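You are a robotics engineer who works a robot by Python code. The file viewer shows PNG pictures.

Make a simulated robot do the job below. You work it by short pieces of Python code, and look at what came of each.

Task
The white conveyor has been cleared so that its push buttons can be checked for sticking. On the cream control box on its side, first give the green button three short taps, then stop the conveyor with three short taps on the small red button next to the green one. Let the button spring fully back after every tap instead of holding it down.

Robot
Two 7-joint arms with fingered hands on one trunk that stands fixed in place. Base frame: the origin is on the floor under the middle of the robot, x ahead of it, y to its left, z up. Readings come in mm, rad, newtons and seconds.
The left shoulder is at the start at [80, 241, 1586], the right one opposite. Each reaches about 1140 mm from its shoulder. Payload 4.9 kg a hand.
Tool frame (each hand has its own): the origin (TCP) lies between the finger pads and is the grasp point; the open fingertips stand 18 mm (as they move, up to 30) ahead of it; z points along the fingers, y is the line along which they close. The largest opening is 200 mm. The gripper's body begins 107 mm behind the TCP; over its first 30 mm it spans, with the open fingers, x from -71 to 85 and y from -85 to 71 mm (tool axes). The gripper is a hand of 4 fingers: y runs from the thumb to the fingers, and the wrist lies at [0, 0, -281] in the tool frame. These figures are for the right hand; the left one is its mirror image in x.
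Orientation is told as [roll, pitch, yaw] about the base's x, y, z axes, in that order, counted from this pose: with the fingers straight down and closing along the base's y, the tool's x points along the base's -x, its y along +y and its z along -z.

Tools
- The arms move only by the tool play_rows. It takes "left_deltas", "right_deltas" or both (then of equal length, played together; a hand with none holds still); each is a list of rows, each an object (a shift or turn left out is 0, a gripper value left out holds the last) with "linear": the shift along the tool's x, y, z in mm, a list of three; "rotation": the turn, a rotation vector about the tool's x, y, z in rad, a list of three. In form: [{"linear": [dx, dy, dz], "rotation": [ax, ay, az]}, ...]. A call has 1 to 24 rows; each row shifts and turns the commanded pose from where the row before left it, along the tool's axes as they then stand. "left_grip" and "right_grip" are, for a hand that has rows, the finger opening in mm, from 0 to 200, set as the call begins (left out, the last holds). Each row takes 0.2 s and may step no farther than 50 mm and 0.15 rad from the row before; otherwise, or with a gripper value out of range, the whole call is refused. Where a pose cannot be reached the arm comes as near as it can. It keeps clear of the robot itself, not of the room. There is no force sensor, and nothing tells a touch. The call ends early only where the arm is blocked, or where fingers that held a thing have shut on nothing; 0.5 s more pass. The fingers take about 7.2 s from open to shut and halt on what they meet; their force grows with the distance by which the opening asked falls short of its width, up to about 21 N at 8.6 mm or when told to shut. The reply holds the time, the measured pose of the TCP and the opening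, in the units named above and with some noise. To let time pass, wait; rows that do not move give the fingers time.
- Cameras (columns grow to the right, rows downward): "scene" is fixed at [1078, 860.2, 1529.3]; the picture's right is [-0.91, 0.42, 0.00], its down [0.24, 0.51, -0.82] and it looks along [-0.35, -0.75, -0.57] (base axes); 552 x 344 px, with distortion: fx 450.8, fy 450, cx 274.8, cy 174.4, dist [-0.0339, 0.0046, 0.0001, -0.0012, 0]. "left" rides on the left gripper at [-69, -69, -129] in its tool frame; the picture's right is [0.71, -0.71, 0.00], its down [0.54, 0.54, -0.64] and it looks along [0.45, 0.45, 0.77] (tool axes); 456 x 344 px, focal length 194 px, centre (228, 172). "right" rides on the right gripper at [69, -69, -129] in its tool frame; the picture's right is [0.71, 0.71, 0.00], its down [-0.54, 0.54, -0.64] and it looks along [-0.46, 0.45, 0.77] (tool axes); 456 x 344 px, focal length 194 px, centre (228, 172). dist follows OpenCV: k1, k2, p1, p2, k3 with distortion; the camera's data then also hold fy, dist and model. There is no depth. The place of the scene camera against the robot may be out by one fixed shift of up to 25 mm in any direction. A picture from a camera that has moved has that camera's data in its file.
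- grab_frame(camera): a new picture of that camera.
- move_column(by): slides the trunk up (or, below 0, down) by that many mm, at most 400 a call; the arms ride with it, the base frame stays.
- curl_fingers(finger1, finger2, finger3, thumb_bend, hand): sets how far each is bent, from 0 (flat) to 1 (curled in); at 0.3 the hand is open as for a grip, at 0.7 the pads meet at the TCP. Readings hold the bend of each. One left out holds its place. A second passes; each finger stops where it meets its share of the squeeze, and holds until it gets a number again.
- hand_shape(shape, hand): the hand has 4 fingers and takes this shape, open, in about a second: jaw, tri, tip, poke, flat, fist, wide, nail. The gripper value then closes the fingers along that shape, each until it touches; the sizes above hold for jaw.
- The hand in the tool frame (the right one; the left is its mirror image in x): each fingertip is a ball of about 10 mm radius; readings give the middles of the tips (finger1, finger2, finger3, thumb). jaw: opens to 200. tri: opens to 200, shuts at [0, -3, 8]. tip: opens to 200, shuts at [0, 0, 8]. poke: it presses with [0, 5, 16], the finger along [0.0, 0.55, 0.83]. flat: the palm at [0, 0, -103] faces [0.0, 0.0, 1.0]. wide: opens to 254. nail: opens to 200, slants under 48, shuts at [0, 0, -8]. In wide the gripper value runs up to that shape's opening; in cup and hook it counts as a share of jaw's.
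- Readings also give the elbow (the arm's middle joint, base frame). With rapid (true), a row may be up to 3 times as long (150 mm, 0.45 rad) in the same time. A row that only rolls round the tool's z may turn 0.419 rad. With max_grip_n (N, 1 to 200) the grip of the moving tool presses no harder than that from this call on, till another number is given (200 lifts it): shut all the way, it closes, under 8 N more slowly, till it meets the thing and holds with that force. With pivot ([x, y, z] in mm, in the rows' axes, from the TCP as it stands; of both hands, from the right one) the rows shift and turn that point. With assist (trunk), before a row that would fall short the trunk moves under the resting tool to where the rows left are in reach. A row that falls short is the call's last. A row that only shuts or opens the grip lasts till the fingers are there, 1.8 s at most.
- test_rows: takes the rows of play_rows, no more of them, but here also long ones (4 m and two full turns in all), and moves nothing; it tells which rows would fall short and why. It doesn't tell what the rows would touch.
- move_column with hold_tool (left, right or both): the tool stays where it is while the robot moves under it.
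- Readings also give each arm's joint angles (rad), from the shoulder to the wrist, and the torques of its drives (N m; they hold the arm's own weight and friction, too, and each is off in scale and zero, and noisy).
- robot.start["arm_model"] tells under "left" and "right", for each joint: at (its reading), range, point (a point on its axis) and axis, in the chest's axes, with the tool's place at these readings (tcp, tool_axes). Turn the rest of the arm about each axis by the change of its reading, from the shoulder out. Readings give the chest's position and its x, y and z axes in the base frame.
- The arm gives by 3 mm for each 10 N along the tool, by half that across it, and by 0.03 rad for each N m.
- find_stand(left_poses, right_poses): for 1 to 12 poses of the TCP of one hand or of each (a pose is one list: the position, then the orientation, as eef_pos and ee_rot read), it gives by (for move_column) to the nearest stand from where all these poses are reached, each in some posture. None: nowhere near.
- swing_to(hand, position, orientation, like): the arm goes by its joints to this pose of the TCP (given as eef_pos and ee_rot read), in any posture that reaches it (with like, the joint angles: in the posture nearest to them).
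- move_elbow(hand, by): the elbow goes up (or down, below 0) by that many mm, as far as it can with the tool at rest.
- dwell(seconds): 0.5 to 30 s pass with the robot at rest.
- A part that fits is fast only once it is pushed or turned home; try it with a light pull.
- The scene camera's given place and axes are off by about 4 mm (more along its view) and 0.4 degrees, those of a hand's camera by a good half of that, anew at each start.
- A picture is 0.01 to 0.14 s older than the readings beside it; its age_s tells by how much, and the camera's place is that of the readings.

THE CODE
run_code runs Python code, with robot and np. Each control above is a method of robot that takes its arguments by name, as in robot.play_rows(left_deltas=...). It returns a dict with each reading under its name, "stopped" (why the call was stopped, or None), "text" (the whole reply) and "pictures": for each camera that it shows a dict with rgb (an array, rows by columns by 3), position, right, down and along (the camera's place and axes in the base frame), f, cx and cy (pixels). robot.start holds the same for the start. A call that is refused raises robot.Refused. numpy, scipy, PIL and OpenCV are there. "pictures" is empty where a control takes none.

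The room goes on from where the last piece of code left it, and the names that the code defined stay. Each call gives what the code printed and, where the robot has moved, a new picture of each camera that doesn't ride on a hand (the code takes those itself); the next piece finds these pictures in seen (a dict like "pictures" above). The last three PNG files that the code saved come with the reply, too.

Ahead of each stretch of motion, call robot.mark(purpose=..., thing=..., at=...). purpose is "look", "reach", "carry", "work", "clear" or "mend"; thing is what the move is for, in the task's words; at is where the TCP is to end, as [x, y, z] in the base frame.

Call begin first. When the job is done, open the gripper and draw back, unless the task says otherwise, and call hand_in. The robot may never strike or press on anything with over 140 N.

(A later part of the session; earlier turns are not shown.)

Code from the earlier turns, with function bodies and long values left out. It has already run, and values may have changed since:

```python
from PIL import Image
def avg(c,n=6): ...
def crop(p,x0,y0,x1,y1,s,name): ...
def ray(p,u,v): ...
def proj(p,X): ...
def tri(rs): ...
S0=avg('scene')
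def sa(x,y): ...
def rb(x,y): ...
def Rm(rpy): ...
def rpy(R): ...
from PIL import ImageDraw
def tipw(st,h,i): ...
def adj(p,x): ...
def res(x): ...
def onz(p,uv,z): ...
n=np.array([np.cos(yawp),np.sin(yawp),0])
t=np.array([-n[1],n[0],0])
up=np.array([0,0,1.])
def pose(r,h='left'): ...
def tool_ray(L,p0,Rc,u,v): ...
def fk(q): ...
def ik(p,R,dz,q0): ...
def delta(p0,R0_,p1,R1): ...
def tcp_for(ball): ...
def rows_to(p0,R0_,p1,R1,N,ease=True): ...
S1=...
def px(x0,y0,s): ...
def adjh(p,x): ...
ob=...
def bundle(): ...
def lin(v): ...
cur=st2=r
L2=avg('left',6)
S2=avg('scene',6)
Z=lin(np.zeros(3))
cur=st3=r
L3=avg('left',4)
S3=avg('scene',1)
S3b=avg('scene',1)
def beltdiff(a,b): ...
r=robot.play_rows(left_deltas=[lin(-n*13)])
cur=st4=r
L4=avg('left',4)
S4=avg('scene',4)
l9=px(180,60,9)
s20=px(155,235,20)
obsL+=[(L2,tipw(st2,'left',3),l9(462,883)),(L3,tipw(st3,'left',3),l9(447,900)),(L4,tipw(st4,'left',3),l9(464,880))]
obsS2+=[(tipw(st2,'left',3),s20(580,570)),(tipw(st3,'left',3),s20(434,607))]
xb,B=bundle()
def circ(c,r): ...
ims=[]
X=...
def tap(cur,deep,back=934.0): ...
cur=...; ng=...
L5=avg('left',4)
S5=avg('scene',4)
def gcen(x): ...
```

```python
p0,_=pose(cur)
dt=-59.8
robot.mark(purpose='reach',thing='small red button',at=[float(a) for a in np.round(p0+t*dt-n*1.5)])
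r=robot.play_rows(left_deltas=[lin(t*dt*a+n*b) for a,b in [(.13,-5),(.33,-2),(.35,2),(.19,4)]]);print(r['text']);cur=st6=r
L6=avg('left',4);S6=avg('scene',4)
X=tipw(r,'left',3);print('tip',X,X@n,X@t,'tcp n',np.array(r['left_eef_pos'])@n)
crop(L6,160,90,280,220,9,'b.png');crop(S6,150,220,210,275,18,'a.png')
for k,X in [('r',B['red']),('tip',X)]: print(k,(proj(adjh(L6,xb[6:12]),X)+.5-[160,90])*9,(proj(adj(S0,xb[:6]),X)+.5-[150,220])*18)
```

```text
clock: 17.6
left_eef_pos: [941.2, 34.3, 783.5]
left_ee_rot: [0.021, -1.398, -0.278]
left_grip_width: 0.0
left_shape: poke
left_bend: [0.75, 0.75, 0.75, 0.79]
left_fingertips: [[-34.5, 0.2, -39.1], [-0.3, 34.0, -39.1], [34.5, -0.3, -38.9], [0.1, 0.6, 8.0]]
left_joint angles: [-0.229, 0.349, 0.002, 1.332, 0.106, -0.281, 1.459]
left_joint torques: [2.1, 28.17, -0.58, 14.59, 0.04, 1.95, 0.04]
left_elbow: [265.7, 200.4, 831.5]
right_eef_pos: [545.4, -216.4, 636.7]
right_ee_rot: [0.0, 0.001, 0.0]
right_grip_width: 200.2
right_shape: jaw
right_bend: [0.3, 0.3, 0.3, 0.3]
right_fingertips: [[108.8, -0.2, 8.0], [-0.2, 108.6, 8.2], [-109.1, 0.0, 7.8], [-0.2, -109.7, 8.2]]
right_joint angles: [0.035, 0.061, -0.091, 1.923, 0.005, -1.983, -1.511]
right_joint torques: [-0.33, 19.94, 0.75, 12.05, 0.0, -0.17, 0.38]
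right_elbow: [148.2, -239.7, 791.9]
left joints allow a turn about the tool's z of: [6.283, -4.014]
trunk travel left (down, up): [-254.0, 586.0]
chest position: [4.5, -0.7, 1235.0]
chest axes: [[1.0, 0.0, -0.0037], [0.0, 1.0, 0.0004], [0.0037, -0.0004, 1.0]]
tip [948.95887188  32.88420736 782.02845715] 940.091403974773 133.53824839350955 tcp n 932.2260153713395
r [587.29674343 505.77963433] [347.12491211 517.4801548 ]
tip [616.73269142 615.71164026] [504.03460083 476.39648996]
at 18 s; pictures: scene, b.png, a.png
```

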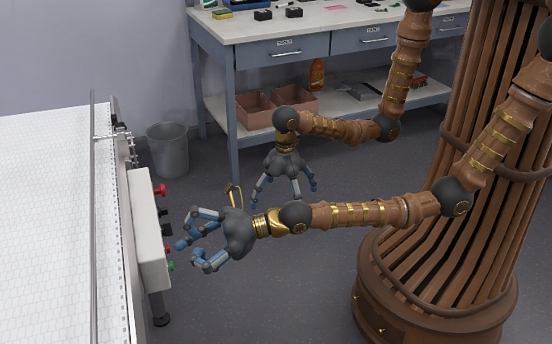

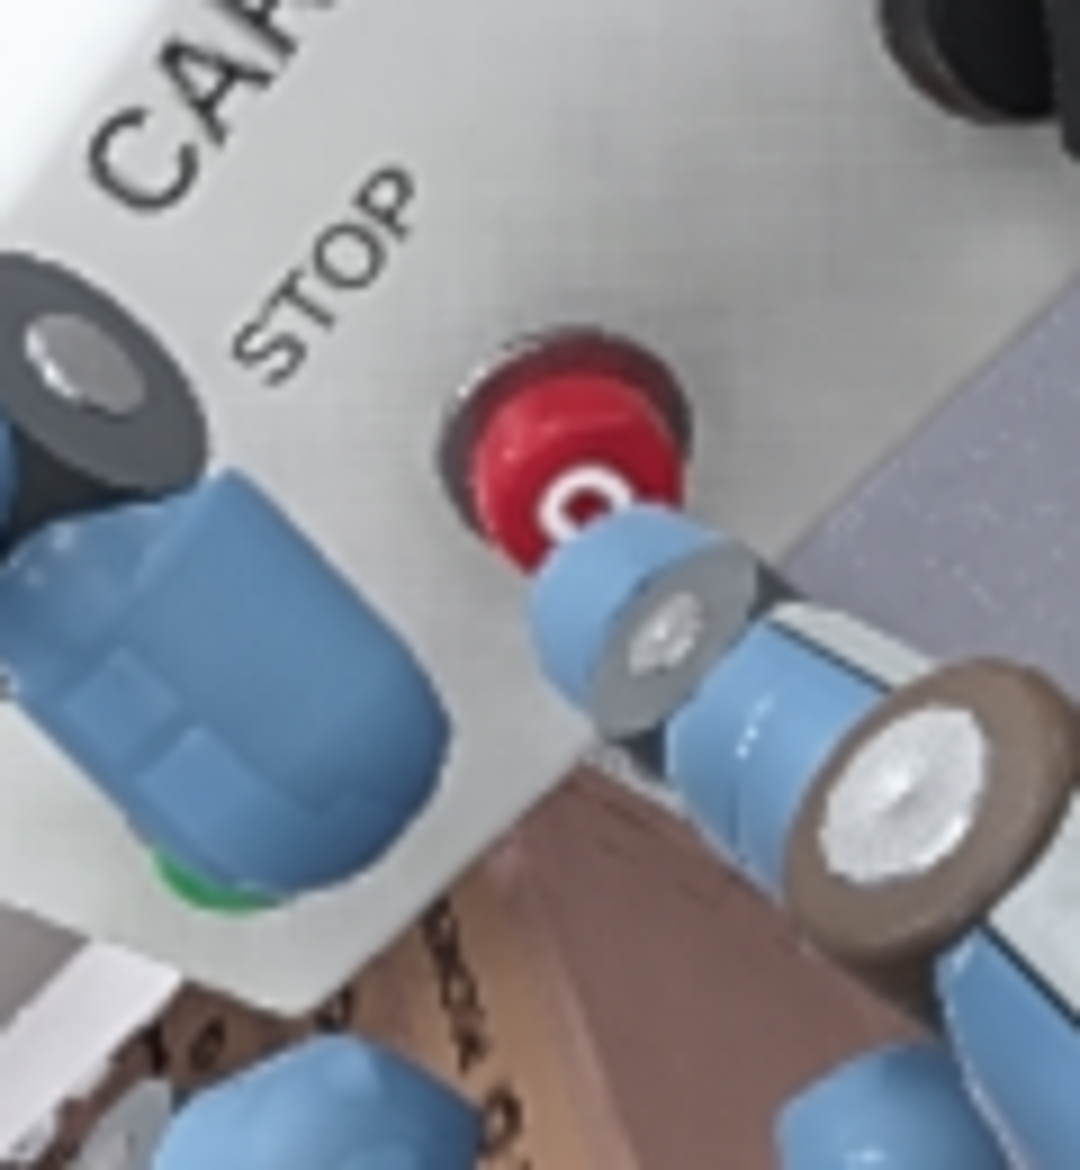

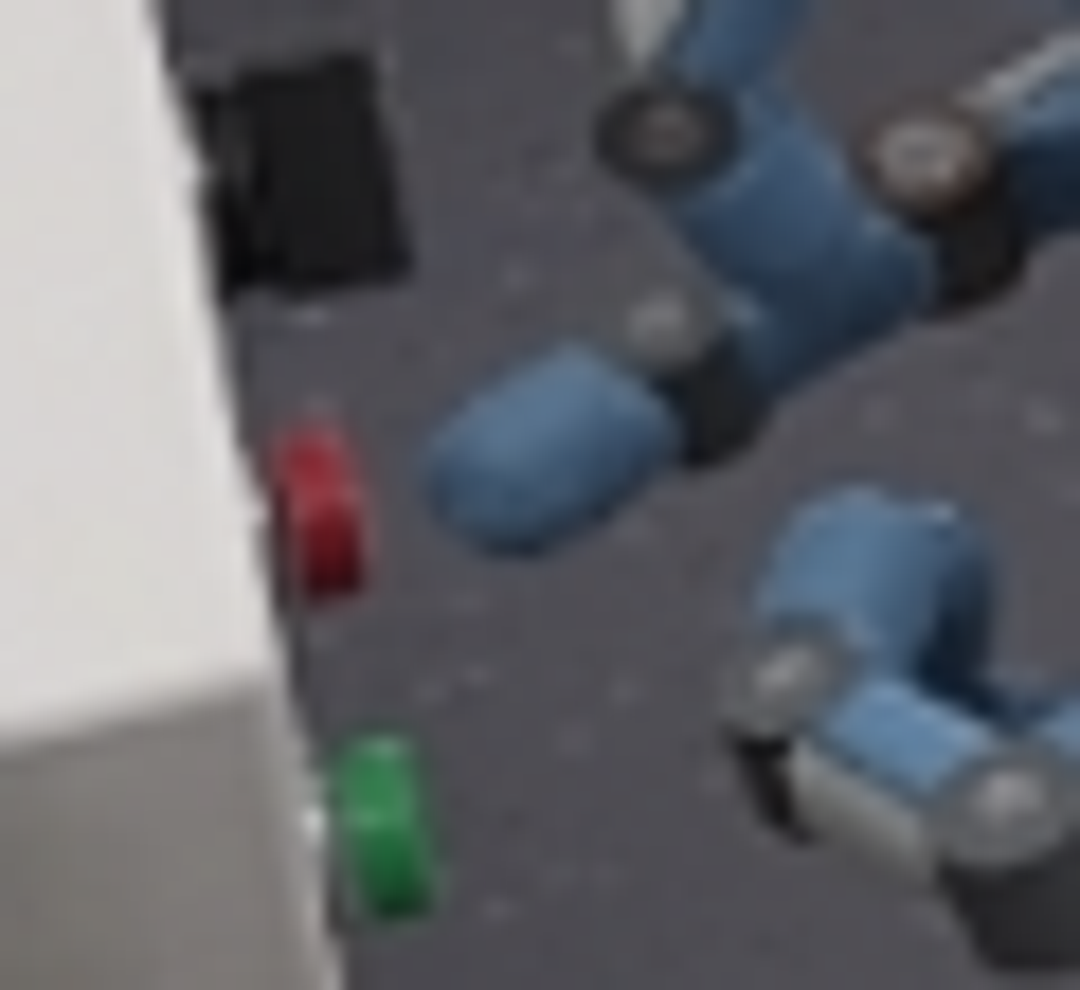

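```python
def rcen(x):
    a=x['rgb'][240:258,160:174].astype(float);g=np.clip(a[...,0]-(a[...,1]+a[...,2])/2-20,0,None);yy,xx=np.mgrid[:18,:14];return np.round([(g*xx).sum()/g.sum(),(g*yy).sum()/g.sum()],2)
robot.mark(purpose='work',thing='small red button',at=[float(a) for a in np.round(cur['left_eef_pos'])])
nr=0;print(rcen(S0),gcen(S0))
for i in range(3):
    r=robot.play_rows(left_deltas=[lin(n*11.5),lin(n*6.5),Z,lin(-n*18)]);nr+=1
    stp=r['stopped']
    if stp:
        a=np.array(r['left_eef_pos'])@n;r0=r
        r=robot.play_rows(left_deltas=[lin(n*(932.5-a))]);print('STOP',stp,r0['clock'],a)
    cur=r;Sx=avg('scene',1)
    print(r['clock'],round(np.array(r['left_eef_pos'])@n,1),r['left_fingertips'][3],r['left_bend'],rcen(Sx),gcen(Sx))
    if stp:break
print('red taps',nr)
L7=avg('left',4);S7=avg('scene',4)
crop(L7,160,90,280,220,9,'b.png');crop(S7,150,220,210,275,18,'a.png')
```

```text
[7.29 7.48] [8.86 9.07]
19.5 934.8 [0.1, 0.6, 8.0] [0.75, 0.75, 0.75, 0.79] [7.27 7.34] [8.87 9.16]
20.9 932.1 [0.1, 0.6, 8.0] [0.75, 0.75, 0.75, 0.79] [7.29 7.37] [8.86 9.17]
22.4 930.8 [0.1, 0.6, 8.0] [0.75, 0.75, 0.75, 0.8] [7.27 7.36] [8.86 9.17]
red taps 3
at 22 s; pictures: scene, b.png, a.png
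```

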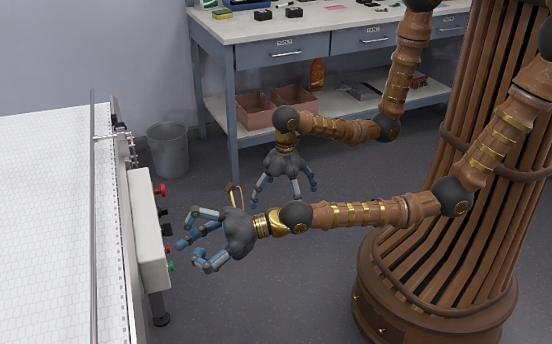

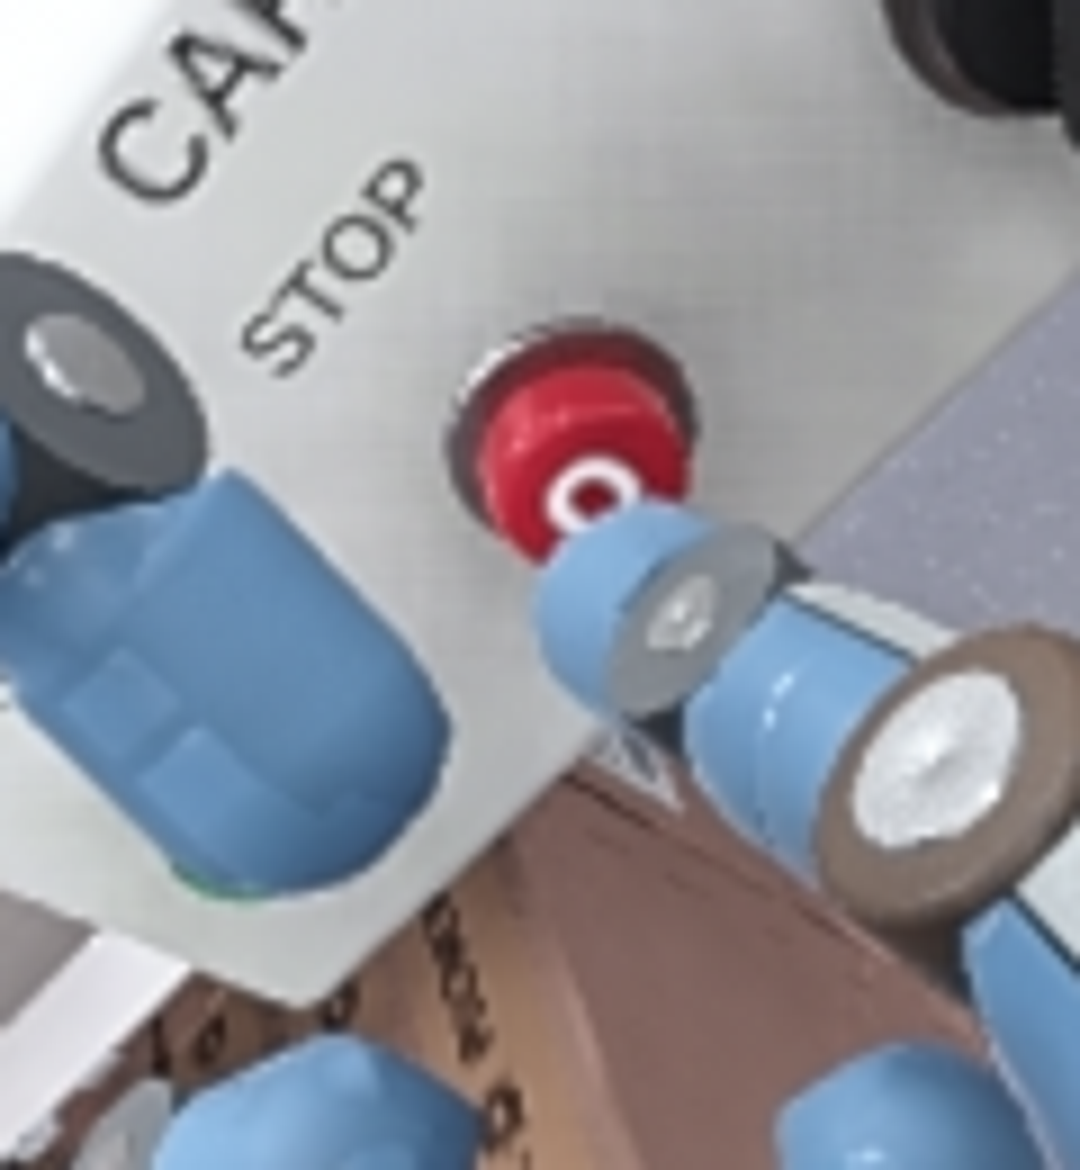

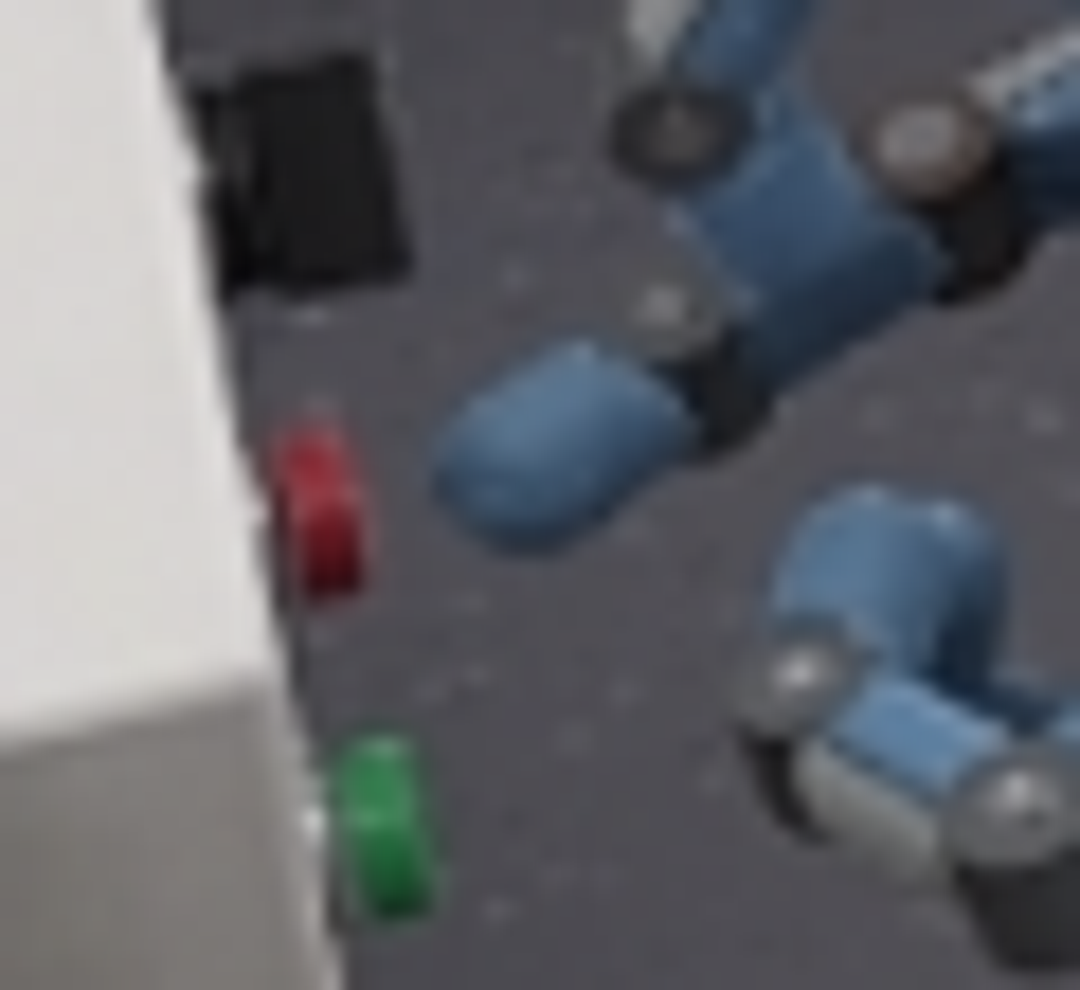

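```python
p0,_=pose(cur);dv=-n*180+t*40
robot.mark(purpose='clear',thing='control box',at=[float(a) for a in np.round(p0+dv)])
r=robot.play_rows(left_deltas=[lin(dv*a) for a in [.08,.18,.24,.24,.18,.08]]);print(r['stopped'],r['left_eef_pos'])
if not r['stopped']:
    r=robot.hand_shape(shape='jaw',hand='left');print(r['clock'],r['left_grip_width'])
cur=r
S8=avg('scene',6);L8=avg('left',3)
print(rcen(S0),rcen(S8),gcen(S0),gcen(S8),beltdiff(S8,S7))
Image.fromarray(np.hstack([x['rgb'][160:300,110:190] for x in (S0,S8)])).resize((160*7,140*7),Image.BICUBIC).save('a.png');crop(L8,0,0,456,344,2,'b.png')
```

```text
None [765.6, 89.1, 783.9]
25.5 188.6
[7.29 7.48] [7.31 7.43] [8.86 9.07] [8.87 9.16] (np.float64(0.41), np.float64(0.47))
at 26 s; pictures: scene, a.png, b.png
```

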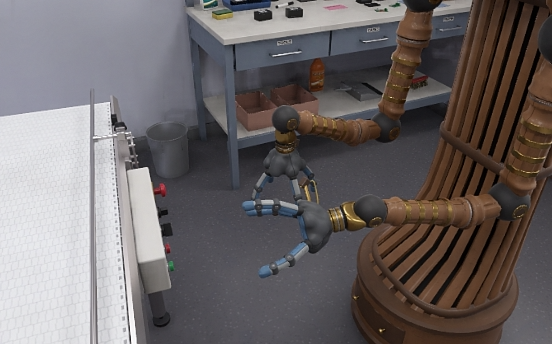

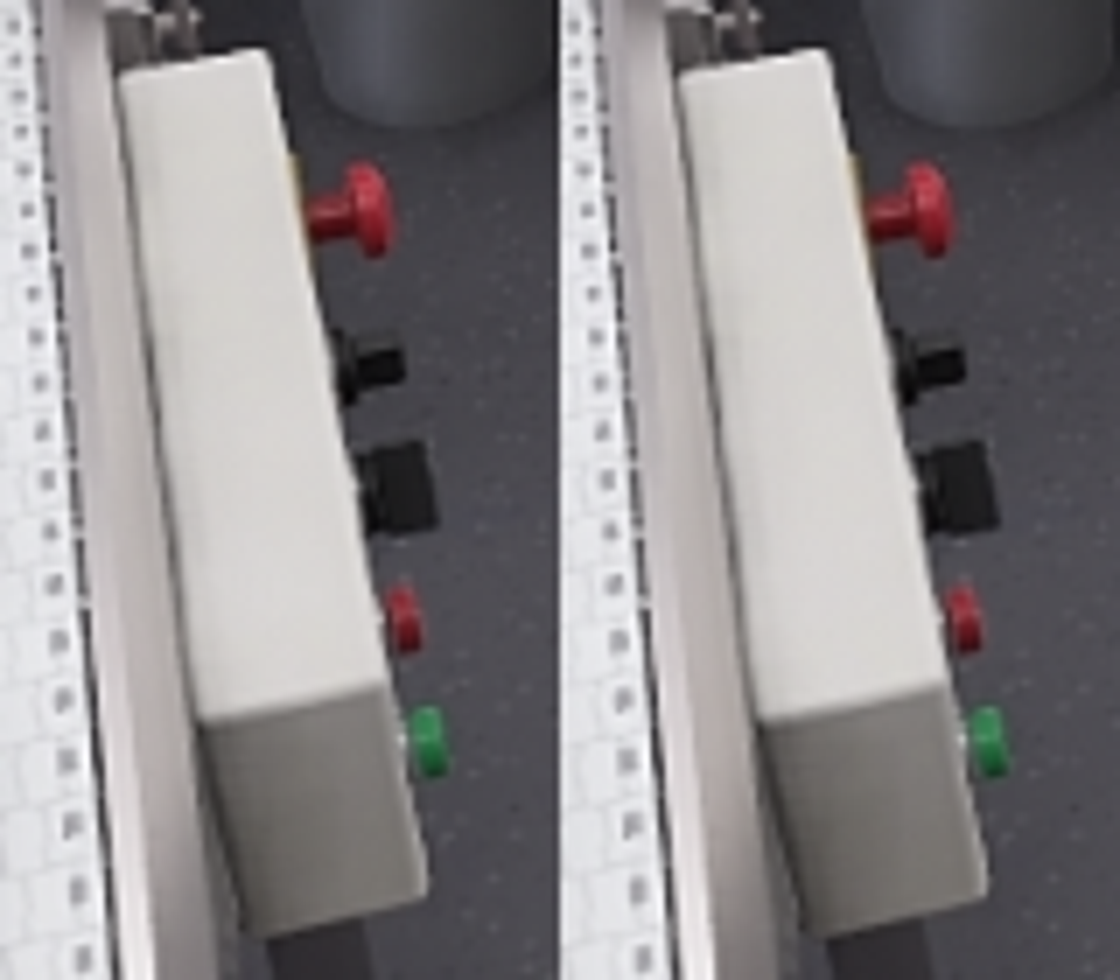

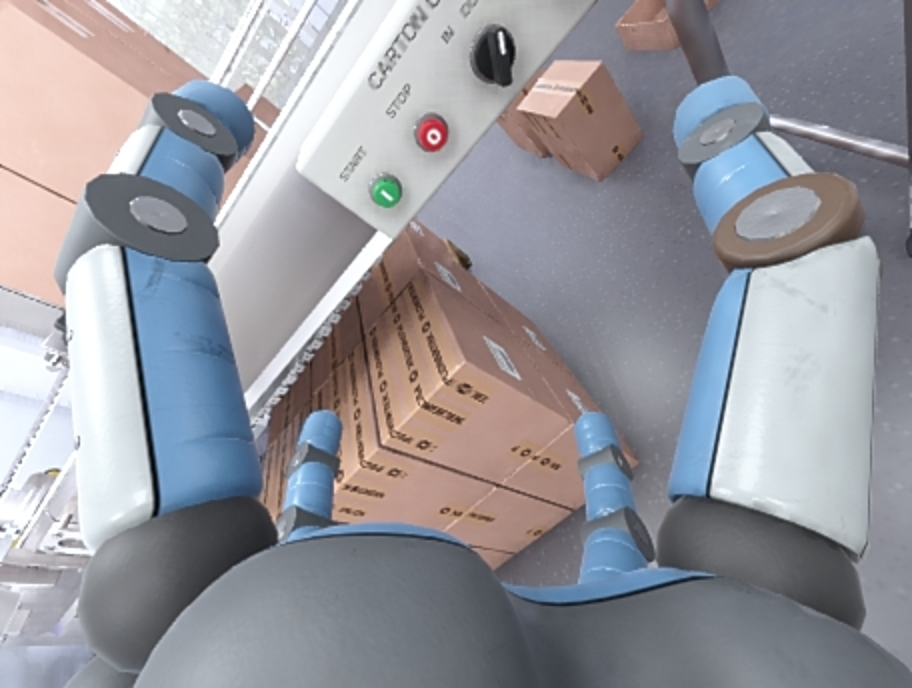

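Request:
hand_in()

```text
Handed in.
```

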